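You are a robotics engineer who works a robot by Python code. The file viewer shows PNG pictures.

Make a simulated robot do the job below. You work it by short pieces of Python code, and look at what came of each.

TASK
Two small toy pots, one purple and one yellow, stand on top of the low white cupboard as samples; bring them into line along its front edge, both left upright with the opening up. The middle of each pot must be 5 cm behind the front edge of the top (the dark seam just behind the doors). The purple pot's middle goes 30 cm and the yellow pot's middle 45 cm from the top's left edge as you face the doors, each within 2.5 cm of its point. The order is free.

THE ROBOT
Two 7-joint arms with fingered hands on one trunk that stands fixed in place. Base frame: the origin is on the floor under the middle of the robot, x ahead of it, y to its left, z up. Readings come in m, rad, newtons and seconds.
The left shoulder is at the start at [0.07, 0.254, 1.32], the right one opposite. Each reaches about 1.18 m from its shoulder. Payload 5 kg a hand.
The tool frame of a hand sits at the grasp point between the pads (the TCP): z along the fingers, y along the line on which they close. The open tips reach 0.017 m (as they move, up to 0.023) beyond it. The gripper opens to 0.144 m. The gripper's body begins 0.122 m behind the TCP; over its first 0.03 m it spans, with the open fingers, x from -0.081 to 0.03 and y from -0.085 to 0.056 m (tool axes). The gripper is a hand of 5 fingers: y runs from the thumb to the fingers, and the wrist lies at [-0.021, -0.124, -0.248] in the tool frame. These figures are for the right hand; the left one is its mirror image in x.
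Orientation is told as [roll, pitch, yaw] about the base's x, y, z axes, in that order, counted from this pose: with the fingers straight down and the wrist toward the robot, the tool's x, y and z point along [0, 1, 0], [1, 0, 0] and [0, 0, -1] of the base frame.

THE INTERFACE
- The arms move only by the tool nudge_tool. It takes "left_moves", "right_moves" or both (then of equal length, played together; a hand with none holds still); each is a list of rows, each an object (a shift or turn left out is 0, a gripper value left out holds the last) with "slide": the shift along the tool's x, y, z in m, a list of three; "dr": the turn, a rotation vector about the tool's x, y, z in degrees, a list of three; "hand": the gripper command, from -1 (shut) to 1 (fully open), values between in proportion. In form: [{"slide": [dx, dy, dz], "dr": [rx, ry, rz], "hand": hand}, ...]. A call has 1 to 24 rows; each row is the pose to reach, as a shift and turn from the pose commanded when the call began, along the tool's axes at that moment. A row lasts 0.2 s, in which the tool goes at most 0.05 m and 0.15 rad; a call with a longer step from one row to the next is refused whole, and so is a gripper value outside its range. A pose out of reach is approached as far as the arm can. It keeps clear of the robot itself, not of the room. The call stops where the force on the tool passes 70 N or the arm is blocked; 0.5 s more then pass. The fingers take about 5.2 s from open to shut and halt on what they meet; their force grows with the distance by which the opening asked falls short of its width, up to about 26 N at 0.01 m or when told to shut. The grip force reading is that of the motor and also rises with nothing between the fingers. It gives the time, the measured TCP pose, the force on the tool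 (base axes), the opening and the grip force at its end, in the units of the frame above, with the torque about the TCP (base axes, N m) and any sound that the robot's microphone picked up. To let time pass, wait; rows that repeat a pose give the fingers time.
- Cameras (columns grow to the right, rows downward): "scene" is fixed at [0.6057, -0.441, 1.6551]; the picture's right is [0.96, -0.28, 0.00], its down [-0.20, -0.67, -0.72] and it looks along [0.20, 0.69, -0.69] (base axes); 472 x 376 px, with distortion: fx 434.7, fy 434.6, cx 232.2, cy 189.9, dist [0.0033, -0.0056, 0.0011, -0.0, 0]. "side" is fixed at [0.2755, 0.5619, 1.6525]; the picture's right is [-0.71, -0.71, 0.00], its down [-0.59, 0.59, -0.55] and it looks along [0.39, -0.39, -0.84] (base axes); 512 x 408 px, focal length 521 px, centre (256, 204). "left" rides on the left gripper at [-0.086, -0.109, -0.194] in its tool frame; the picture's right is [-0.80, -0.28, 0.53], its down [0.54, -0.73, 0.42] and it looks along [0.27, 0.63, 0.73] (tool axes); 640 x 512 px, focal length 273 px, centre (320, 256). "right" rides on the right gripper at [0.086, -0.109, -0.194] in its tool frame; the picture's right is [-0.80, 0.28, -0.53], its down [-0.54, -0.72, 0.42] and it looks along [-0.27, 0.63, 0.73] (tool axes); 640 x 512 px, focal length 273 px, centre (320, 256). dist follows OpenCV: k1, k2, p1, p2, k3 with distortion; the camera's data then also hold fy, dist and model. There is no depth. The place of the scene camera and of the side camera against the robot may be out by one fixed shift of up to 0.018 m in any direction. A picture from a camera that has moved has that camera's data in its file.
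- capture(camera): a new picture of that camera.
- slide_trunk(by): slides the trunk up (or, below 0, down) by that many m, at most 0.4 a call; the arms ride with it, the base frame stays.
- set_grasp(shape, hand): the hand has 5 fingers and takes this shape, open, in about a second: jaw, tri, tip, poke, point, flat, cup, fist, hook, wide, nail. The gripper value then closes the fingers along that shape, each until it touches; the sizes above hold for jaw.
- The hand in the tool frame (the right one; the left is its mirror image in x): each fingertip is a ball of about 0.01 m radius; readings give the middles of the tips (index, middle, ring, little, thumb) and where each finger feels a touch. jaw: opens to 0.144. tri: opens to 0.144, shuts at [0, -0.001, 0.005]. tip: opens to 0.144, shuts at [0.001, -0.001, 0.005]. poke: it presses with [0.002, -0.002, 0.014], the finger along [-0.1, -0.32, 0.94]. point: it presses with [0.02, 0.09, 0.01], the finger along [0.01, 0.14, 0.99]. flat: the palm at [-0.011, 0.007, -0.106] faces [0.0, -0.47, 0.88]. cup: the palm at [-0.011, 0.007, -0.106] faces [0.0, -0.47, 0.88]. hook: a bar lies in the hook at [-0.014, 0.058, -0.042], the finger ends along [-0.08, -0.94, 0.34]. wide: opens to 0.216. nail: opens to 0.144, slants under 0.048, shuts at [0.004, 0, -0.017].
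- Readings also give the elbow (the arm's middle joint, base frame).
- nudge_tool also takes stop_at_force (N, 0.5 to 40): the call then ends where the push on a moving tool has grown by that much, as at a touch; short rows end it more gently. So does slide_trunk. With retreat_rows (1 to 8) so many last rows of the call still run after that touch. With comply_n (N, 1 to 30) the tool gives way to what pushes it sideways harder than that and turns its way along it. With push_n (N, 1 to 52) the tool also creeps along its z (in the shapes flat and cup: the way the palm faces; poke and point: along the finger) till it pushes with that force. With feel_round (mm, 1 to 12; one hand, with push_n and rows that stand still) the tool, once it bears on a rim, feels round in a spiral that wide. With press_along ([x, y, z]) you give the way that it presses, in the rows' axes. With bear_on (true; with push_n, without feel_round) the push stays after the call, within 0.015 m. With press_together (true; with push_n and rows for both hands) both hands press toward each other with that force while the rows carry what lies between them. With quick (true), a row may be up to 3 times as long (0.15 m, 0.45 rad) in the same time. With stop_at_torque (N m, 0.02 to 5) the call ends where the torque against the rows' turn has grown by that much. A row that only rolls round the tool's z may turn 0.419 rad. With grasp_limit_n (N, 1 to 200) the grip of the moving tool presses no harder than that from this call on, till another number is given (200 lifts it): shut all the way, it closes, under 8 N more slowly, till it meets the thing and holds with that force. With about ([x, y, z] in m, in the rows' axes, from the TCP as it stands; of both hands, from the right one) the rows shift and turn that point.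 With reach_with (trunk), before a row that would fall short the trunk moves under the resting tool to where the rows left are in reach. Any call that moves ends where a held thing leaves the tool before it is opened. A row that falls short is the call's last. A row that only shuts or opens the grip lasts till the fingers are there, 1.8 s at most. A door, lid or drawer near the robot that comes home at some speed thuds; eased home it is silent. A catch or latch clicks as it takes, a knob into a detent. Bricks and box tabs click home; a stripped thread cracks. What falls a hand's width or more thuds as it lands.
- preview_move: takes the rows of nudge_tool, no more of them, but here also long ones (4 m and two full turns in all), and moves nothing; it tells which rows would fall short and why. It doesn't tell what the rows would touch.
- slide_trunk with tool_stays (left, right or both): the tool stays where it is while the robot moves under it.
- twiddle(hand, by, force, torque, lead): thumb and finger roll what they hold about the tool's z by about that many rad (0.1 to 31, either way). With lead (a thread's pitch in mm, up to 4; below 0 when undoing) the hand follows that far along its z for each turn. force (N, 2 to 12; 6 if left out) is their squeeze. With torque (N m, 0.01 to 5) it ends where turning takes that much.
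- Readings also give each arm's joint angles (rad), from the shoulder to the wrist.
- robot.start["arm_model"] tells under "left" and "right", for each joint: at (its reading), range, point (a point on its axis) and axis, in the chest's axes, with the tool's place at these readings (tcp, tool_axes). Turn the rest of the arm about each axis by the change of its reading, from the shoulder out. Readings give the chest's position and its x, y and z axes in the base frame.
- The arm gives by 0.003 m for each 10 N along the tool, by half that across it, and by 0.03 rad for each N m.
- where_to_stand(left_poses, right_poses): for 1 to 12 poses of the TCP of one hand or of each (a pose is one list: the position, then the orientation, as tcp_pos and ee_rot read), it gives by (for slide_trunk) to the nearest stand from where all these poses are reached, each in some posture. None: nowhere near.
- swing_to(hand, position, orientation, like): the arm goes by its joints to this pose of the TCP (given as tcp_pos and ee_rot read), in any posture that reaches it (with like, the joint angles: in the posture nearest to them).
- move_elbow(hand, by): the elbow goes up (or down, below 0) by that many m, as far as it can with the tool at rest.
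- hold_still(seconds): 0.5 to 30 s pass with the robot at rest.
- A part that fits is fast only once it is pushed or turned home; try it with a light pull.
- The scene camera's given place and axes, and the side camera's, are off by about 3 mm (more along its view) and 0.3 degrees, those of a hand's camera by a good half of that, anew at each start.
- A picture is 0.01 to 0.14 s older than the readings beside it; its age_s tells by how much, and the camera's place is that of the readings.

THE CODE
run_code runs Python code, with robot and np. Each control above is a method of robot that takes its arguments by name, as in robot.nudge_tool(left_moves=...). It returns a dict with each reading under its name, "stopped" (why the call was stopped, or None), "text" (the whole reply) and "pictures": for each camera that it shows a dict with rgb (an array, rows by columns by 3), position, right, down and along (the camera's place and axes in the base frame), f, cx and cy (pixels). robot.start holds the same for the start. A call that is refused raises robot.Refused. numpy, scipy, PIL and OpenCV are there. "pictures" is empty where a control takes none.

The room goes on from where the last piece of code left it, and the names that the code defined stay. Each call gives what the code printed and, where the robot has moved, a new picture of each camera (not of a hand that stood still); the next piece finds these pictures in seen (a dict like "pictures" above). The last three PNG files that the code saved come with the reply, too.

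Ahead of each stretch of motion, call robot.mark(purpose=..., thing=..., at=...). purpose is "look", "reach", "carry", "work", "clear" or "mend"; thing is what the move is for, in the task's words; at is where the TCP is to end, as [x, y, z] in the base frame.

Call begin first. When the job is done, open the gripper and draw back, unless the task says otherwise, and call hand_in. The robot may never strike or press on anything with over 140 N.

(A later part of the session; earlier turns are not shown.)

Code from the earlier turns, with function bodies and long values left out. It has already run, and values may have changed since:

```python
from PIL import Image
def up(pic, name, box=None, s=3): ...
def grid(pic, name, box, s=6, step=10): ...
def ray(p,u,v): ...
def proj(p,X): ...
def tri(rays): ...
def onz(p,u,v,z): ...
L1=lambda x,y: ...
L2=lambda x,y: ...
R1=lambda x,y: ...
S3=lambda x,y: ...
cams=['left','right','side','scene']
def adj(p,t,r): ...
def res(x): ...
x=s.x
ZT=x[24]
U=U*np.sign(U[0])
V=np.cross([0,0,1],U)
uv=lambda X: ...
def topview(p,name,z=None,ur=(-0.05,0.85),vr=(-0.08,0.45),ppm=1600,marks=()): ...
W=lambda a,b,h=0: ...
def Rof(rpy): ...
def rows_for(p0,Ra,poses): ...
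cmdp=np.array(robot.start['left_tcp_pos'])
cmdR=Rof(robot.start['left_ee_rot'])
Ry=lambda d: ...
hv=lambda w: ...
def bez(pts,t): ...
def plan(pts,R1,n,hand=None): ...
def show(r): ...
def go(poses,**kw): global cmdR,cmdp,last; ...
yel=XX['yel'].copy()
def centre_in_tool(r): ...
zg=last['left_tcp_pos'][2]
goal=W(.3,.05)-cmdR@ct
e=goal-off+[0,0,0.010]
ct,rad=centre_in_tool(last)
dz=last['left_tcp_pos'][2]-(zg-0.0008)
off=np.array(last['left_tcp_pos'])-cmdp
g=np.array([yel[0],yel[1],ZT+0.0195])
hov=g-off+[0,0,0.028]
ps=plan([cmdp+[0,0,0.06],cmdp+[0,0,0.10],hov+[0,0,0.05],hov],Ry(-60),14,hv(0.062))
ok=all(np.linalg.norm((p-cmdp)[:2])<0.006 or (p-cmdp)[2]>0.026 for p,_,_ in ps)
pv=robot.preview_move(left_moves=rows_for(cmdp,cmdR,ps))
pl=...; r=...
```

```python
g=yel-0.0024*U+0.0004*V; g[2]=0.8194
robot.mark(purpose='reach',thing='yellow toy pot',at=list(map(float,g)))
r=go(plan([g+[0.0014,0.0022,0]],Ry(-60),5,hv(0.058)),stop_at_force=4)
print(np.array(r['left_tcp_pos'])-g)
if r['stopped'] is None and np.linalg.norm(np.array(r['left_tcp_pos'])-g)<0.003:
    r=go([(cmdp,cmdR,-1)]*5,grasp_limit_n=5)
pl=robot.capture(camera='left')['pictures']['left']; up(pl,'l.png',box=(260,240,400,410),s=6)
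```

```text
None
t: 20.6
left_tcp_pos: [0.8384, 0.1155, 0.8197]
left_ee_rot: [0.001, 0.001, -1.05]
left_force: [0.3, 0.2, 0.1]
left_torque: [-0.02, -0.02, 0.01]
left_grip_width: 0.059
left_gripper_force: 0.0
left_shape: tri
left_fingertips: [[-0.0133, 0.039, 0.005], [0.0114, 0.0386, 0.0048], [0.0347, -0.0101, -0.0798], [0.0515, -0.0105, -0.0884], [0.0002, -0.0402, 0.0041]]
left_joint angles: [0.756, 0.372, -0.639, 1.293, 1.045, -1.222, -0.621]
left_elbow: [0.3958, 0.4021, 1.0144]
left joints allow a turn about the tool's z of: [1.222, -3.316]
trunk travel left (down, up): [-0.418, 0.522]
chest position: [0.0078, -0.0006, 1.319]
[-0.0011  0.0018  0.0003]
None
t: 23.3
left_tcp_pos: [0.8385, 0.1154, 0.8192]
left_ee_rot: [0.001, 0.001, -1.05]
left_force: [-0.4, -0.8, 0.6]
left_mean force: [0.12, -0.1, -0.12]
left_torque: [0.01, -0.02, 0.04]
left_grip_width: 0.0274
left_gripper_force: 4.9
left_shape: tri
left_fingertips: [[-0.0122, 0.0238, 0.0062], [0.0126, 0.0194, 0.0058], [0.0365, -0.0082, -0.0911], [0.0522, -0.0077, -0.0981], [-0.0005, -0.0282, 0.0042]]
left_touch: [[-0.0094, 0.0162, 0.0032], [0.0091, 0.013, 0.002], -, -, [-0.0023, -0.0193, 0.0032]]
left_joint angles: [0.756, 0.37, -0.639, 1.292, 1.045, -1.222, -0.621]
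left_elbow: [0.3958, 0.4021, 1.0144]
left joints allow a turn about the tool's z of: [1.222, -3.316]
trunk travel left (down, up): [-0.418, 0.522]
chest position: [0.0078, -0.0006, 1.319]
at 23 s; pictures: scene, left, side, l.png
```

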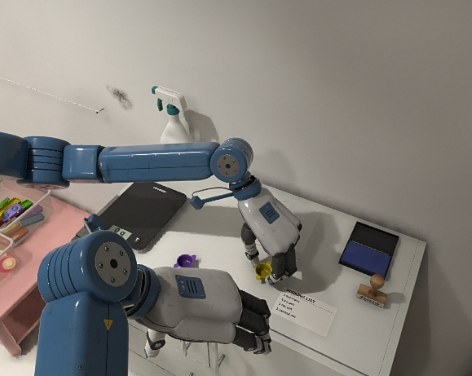

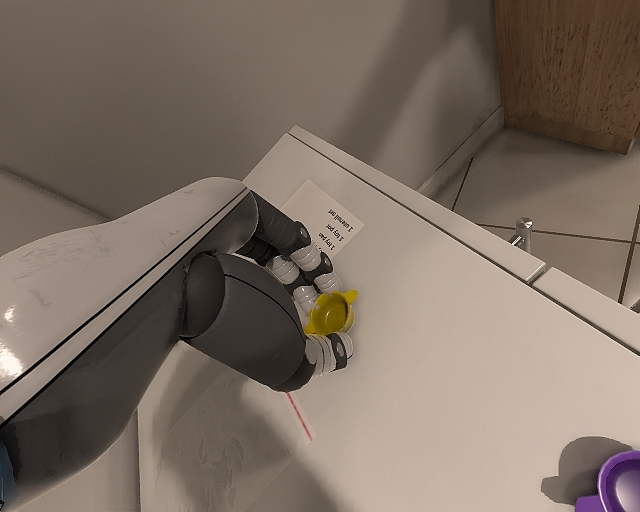

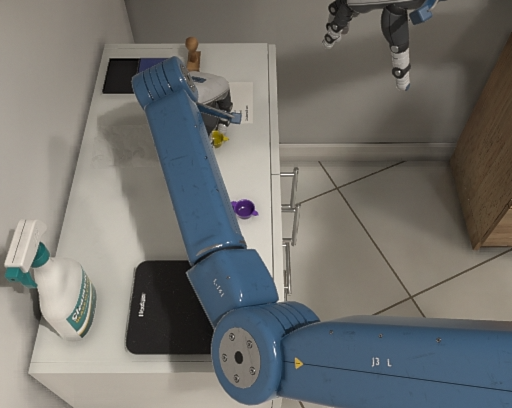

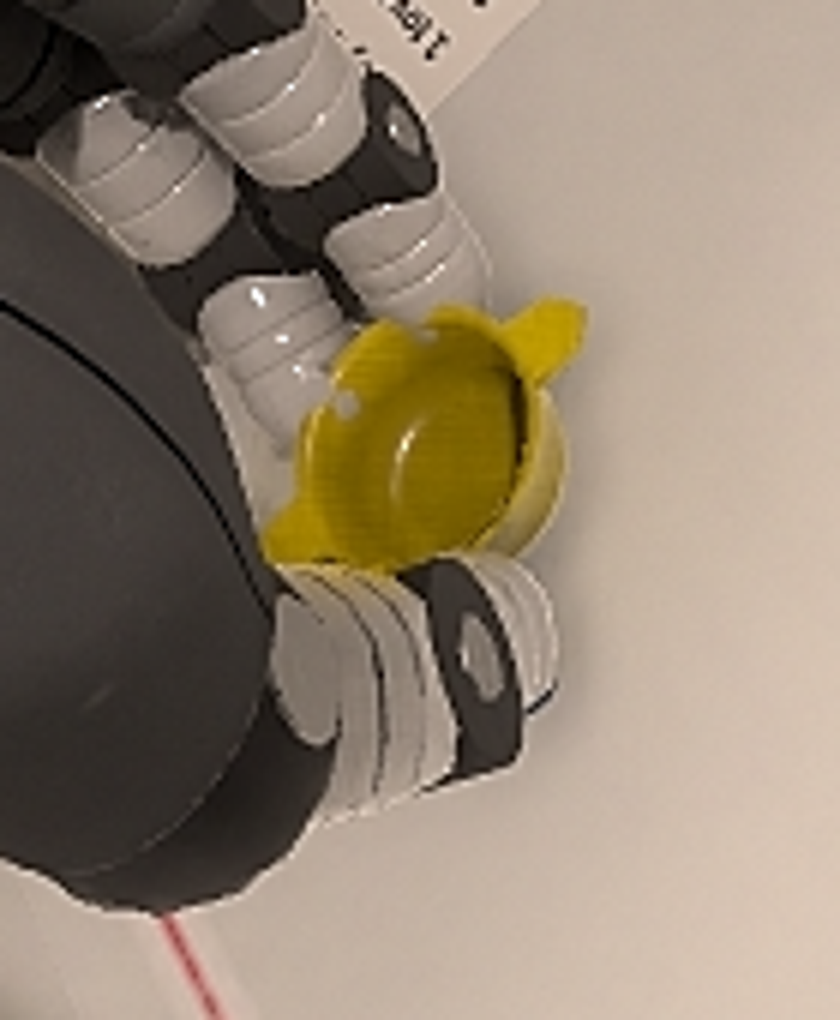

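```python
ct,rad=centre_in_tool(last); print(ct,rad)
zg=last['left_tcp_pos'][2]
off=np.array(last['left_tcp_pos'])-cmdp; print(off)
goal=W(.45,.05)-cmdR@ct; goal[2]=zg
robot.mark(purpose='carry',thing='yellow toy pot',at=list(map(float,goal)))
e=goal-off+[0,0,0.008]
r=go(plan([cmdp+[0,0,0.04],e+[0,0,0.032],e],cmdR,9,None))
if r['stopped'] is None and r['left_grip_width']>0.02:
    r=go(plan([goal-off-[0,0,0.0008]],cmdR,4,None),stop_at_force=2.5)
ct,rad=centre_in_tool(last); print(uv(np.array(last['left_tcp_pos'])+cmdR@ct))
pl=robot.capture(camera='left')['pictures']['left']; up(pl,'l.png',box=(260,240,400,410),s=6)
```

```text
[-0.0039 -0.0017  0.    ] 0.026765588218321288
[-0.0024 -0.0005 -0.0002]
None
t: 25.4
left_tcp_pos: [0.7746, 0.088, 0.828]
left_ee_rot: [0.001, 0.001, -1.05]
left_force: [0.4, 0.0, -0.4]
left_torque: [0.03, -0.04, 0.02]
left_grip_width: 0.0274
left_gripper_force: 4.9
left_shape: tri
left_fingertips: [[-0.0122, 0.0238, 0.0062], [0.0126, 0.0194, 0.0058], [0.0356, -0.0069, -0.0909], [0.0522, -0.0077, -0.0981], [-0.0005, -0.0282, 0.0042]]
left_touch: [[-0.0097, 0.0161, 0.0029], [0.008, 0.0132, 0.0028], -, -, [-0.0026, -0.0192, 0.0025]]
left_joint angles: [0.661, 0.414, -0.654, 1.525, 0.984, -1.25, -0.468]
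left_elbow: [0.3609, 0.4227, 0.994]
left joints allow a turn about the tool's z of: [2.618, -2.443]
trunk travel left (down, up): [-0.418, 0.522]
chest position: [0.0076, -0.0006, 1.319]
None
t: 26.6
left_tcp_pos: [0.7757, 0.0854, 0.8182]
left_ee_rot: [0.001, 0.001, -1.05]
left_force: [-0.6, 0.4, 0.5]
left_torque: [-0.02, 0.04, -0.02]
left_grip_width: 0.0271
left_gripper_force: 4.9
left_shape: tri
left_fingertips: [[-0.0122, 0.0238, 0.0062], [0.0126, 0.0194, 0.0058], [0.0356, -0.0069, -0.0909], [0.0522, -0.0077, -0.0981], [-0.0005, -0.0282, 0.0042]]
left_touch: [[-0.0095, 0.0158, 0.0038], [0.0077, 0.0128, 0.0033], -, -, [-0.0022, -0.0195, 0.0024]]
left_joint angles: [0.654, 0.41, -0.656, 1.515, 0.983, -1.237, -0.478]
left_elbow: [0.3553, 0.4213, 0.9902]
left joints allow a turn about the tool's z of: [2.618, -2.443]
trunk travel left (down, up): [-0.418, 0.522]
chest position: [0.0074, -0.0006, 1.319]
[0.4525 0.0504 0.0186]
at 27 s; pictures: scene, left, side, l.png
```

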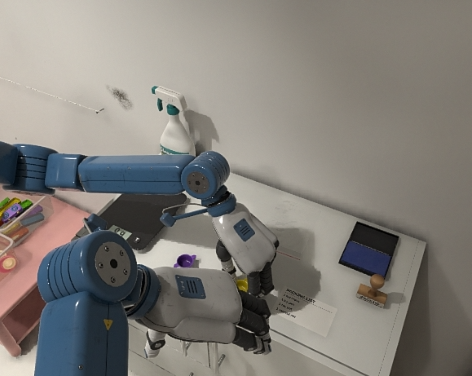

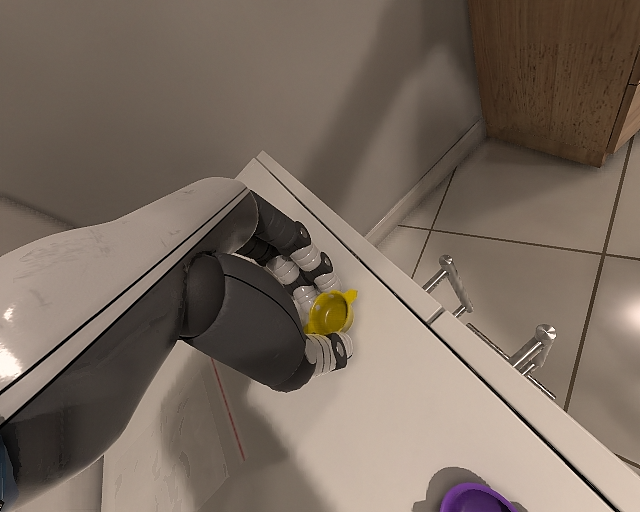

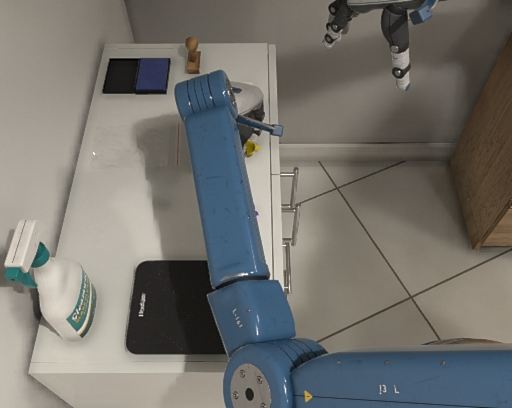

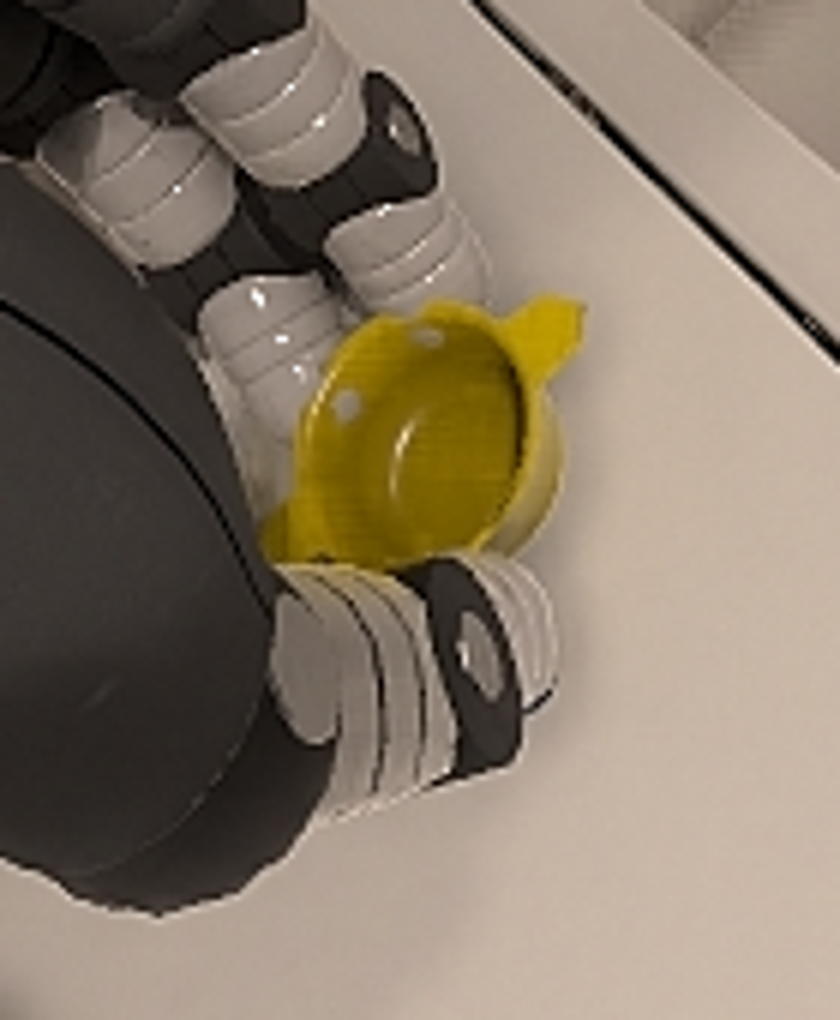

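```python
end=W(0.25,0.08,0.22)
robot.mark(purpose='clear',thing='yellow toy pot',at=list(map(float,end)))
r=go([(cmdp,cmdR,hv(0.060))])
ps=plan([cmdp+[0,0,0.09],cmdp+[0,0,0.16],end],Ry(-45),15,1.0)
pv=robot.preview_move(left_moves=rows_for(cmdp,cmdR,ps)); print(pv['text'])
if r['left_grip_width']>0.055 and 'every row is in reach' in pv['text']:
    r=go(ps)
F={c:robot.capture(camera=c)['pictures'][c] for c in cams}
FC={c:(F[c] if c=='left' else adj(F[c],x[6*i:6*i+3],x[6*i+3:6*i+6])) for i,c in enumerate(cams)}
topview(FC['left'],'t1.png')
ims=[topview(FC[c],None,z=ZT+0.0185,ur=(0.22,0.58),vr=(-0.02,0.11),ppm=3000) for c in('left','right','side')]
Image.fromarray(np.vstack(ims)).save('t2.png')
```

```text
None
t: 28.4
left_tcp_pos: [0.7757, 0.0854, 0.8183]
left_ee_rot: [0.001, 0.001, -1.05]
left_force: [-0.2, -0.2, -0.1]
left_mean force: [0.17, 0.08, 0.23]
left_torque: [0.0, -0.01, -0.01]
left_grip_width: 0.0596
left_gripper_force: 0.0
left_shape: tri
left_fingertips: [[-0.0129, 0.0397, 0.0067], [0.0123, 0.0402, 0.0062], [0.0355, -0.0096, -0.0789], [0.0522, -0.0119, -0.0882], [-0.0002, -0.0421, 0.004]]
left_joint angles: [0.654, 0.41, -0.656, 1.515, 0.983, -1.237, -0.476]
left_elbow: [0.3553, 0.4213, 0.9902]
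left joints allow a turn about the tool's z of: [2.618, -2.443]
trunk travel left (down, up): [-0.418, 0.522]
chest position: [0.0074, -0.0007, 1.319]
every row is in reach
left fingertips at the last pose, as now bent (base frame): [[0.667, 0.21, 1.014], [0.684, 0.227, 1.014], [0.665, 0.279, 1.099], [0.676, 0.292, 1.108], [0.618, 0.277, 1.016]]
None
t: 32.5
left_tcp_pos: [0.6468, 0.2484, 1.0204]
left_ee_rot: [0.001, -0.003, -0.792]
left_force: [0.4, -0.2, -0.1]
left_torque: [-0.03, 0.01, 0.02]
left_grip_width: 0.1363
left_gripper_force: 0.1
left_shape: tri
left_fingertips: [[-0.0127, 0.0825, 0.0049], [0.0122, 0.0822, 0.0068], [0.0358, -0.01, -0.078], [0.0509, -0.0119, -0.0885], [0.0003, -0.0836, 0.0033]]
left_joint angles: [0.543, 0.778, -0.339, 2.1, 1.124, -1.511, -0.049]
left_elbow: [0.2742, 0.5735, 1.0443]
left joints allow a turn about the tool's z of: [3.316, -2.618]
trunk travel left (down, up): [-0.418, 0.522]
chest position: [0.0076, 0.0007, 1.3188]
at 33 s; pictures: scene, left, side, t1.png, t2.png
```

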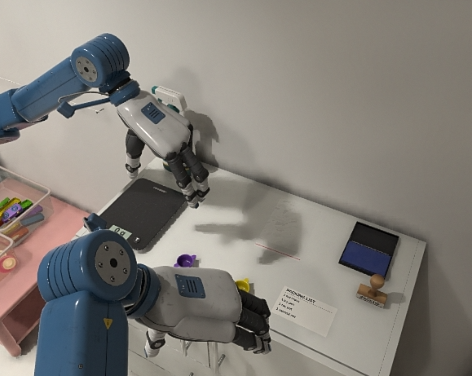

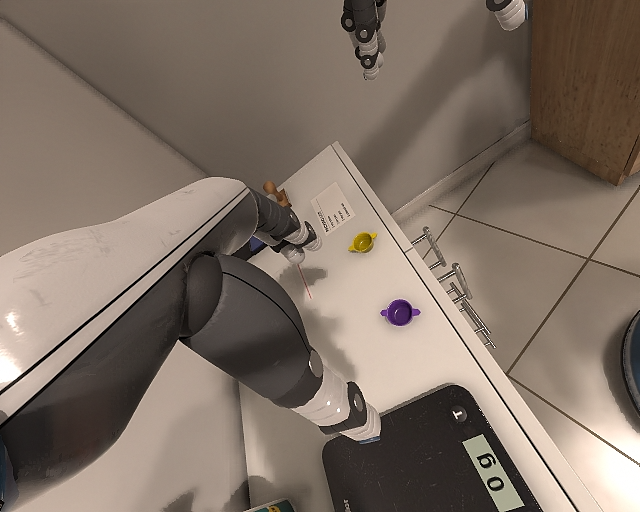

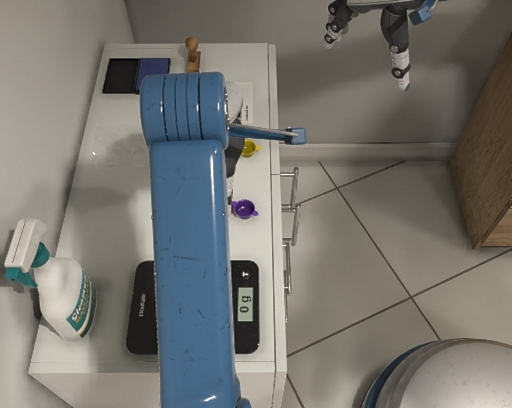

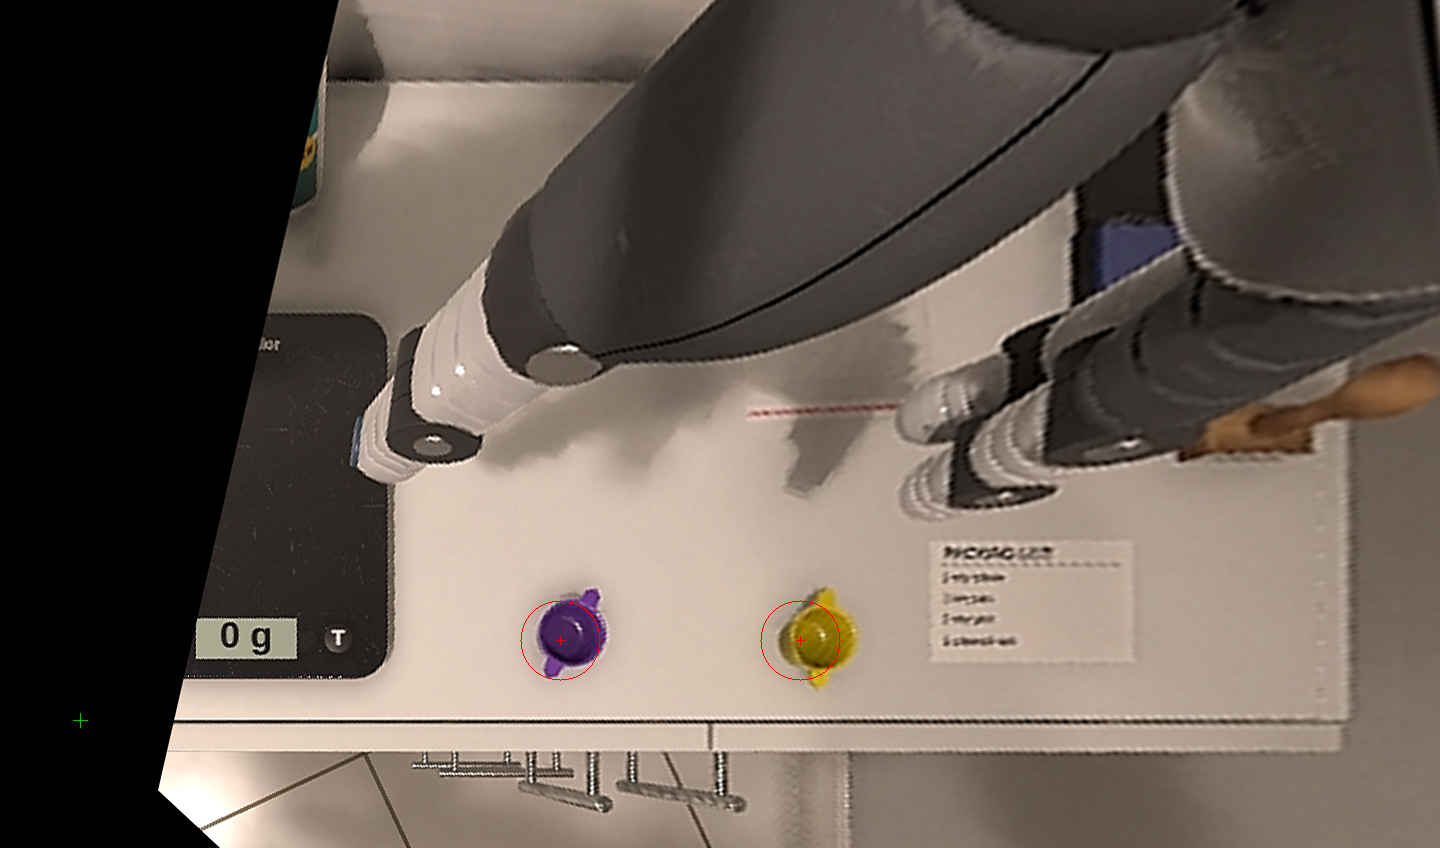

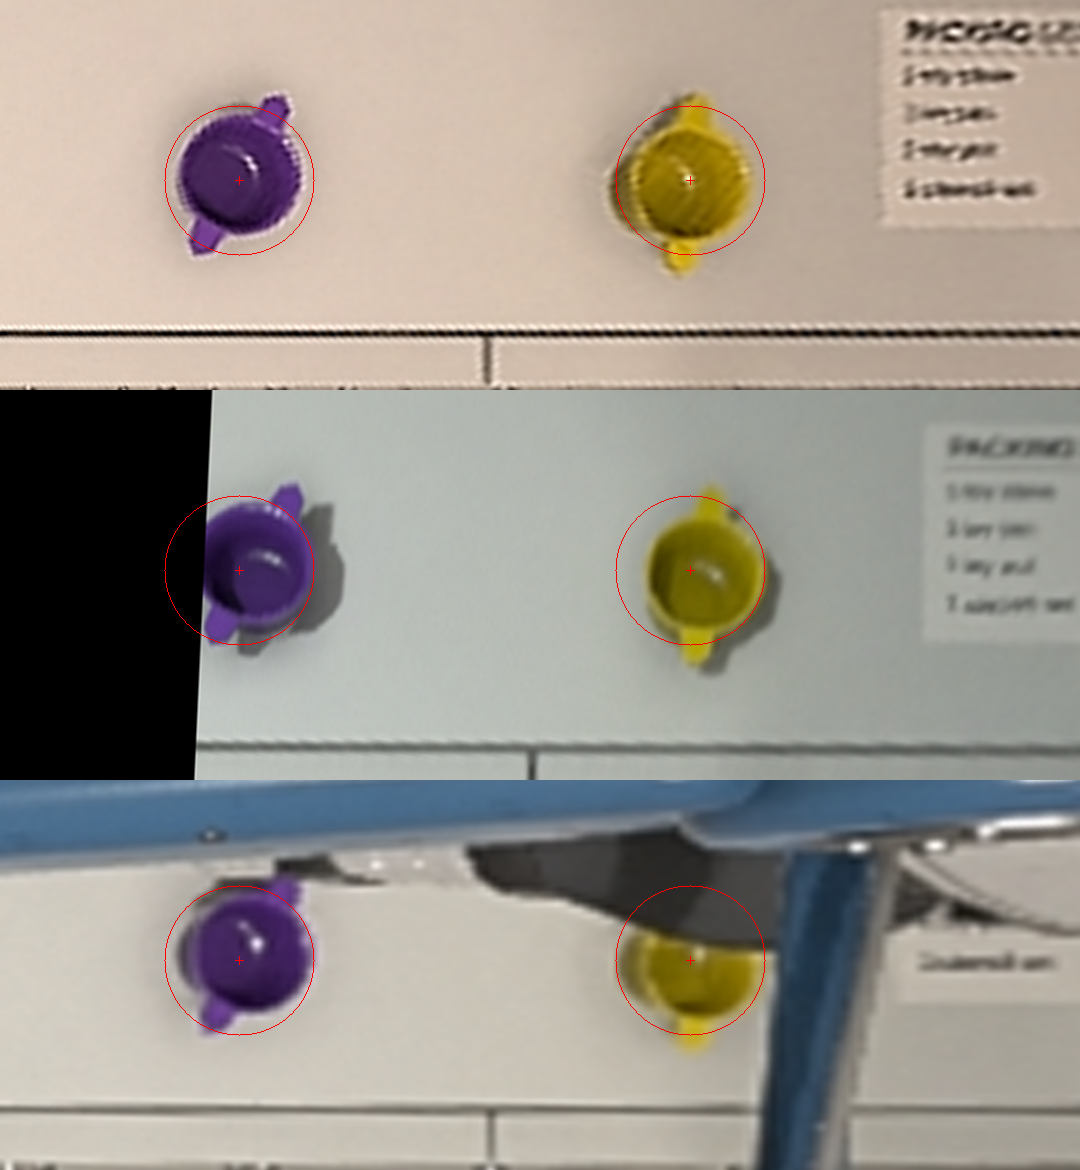

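Request:
hand_in()

```text
Handed in.
```

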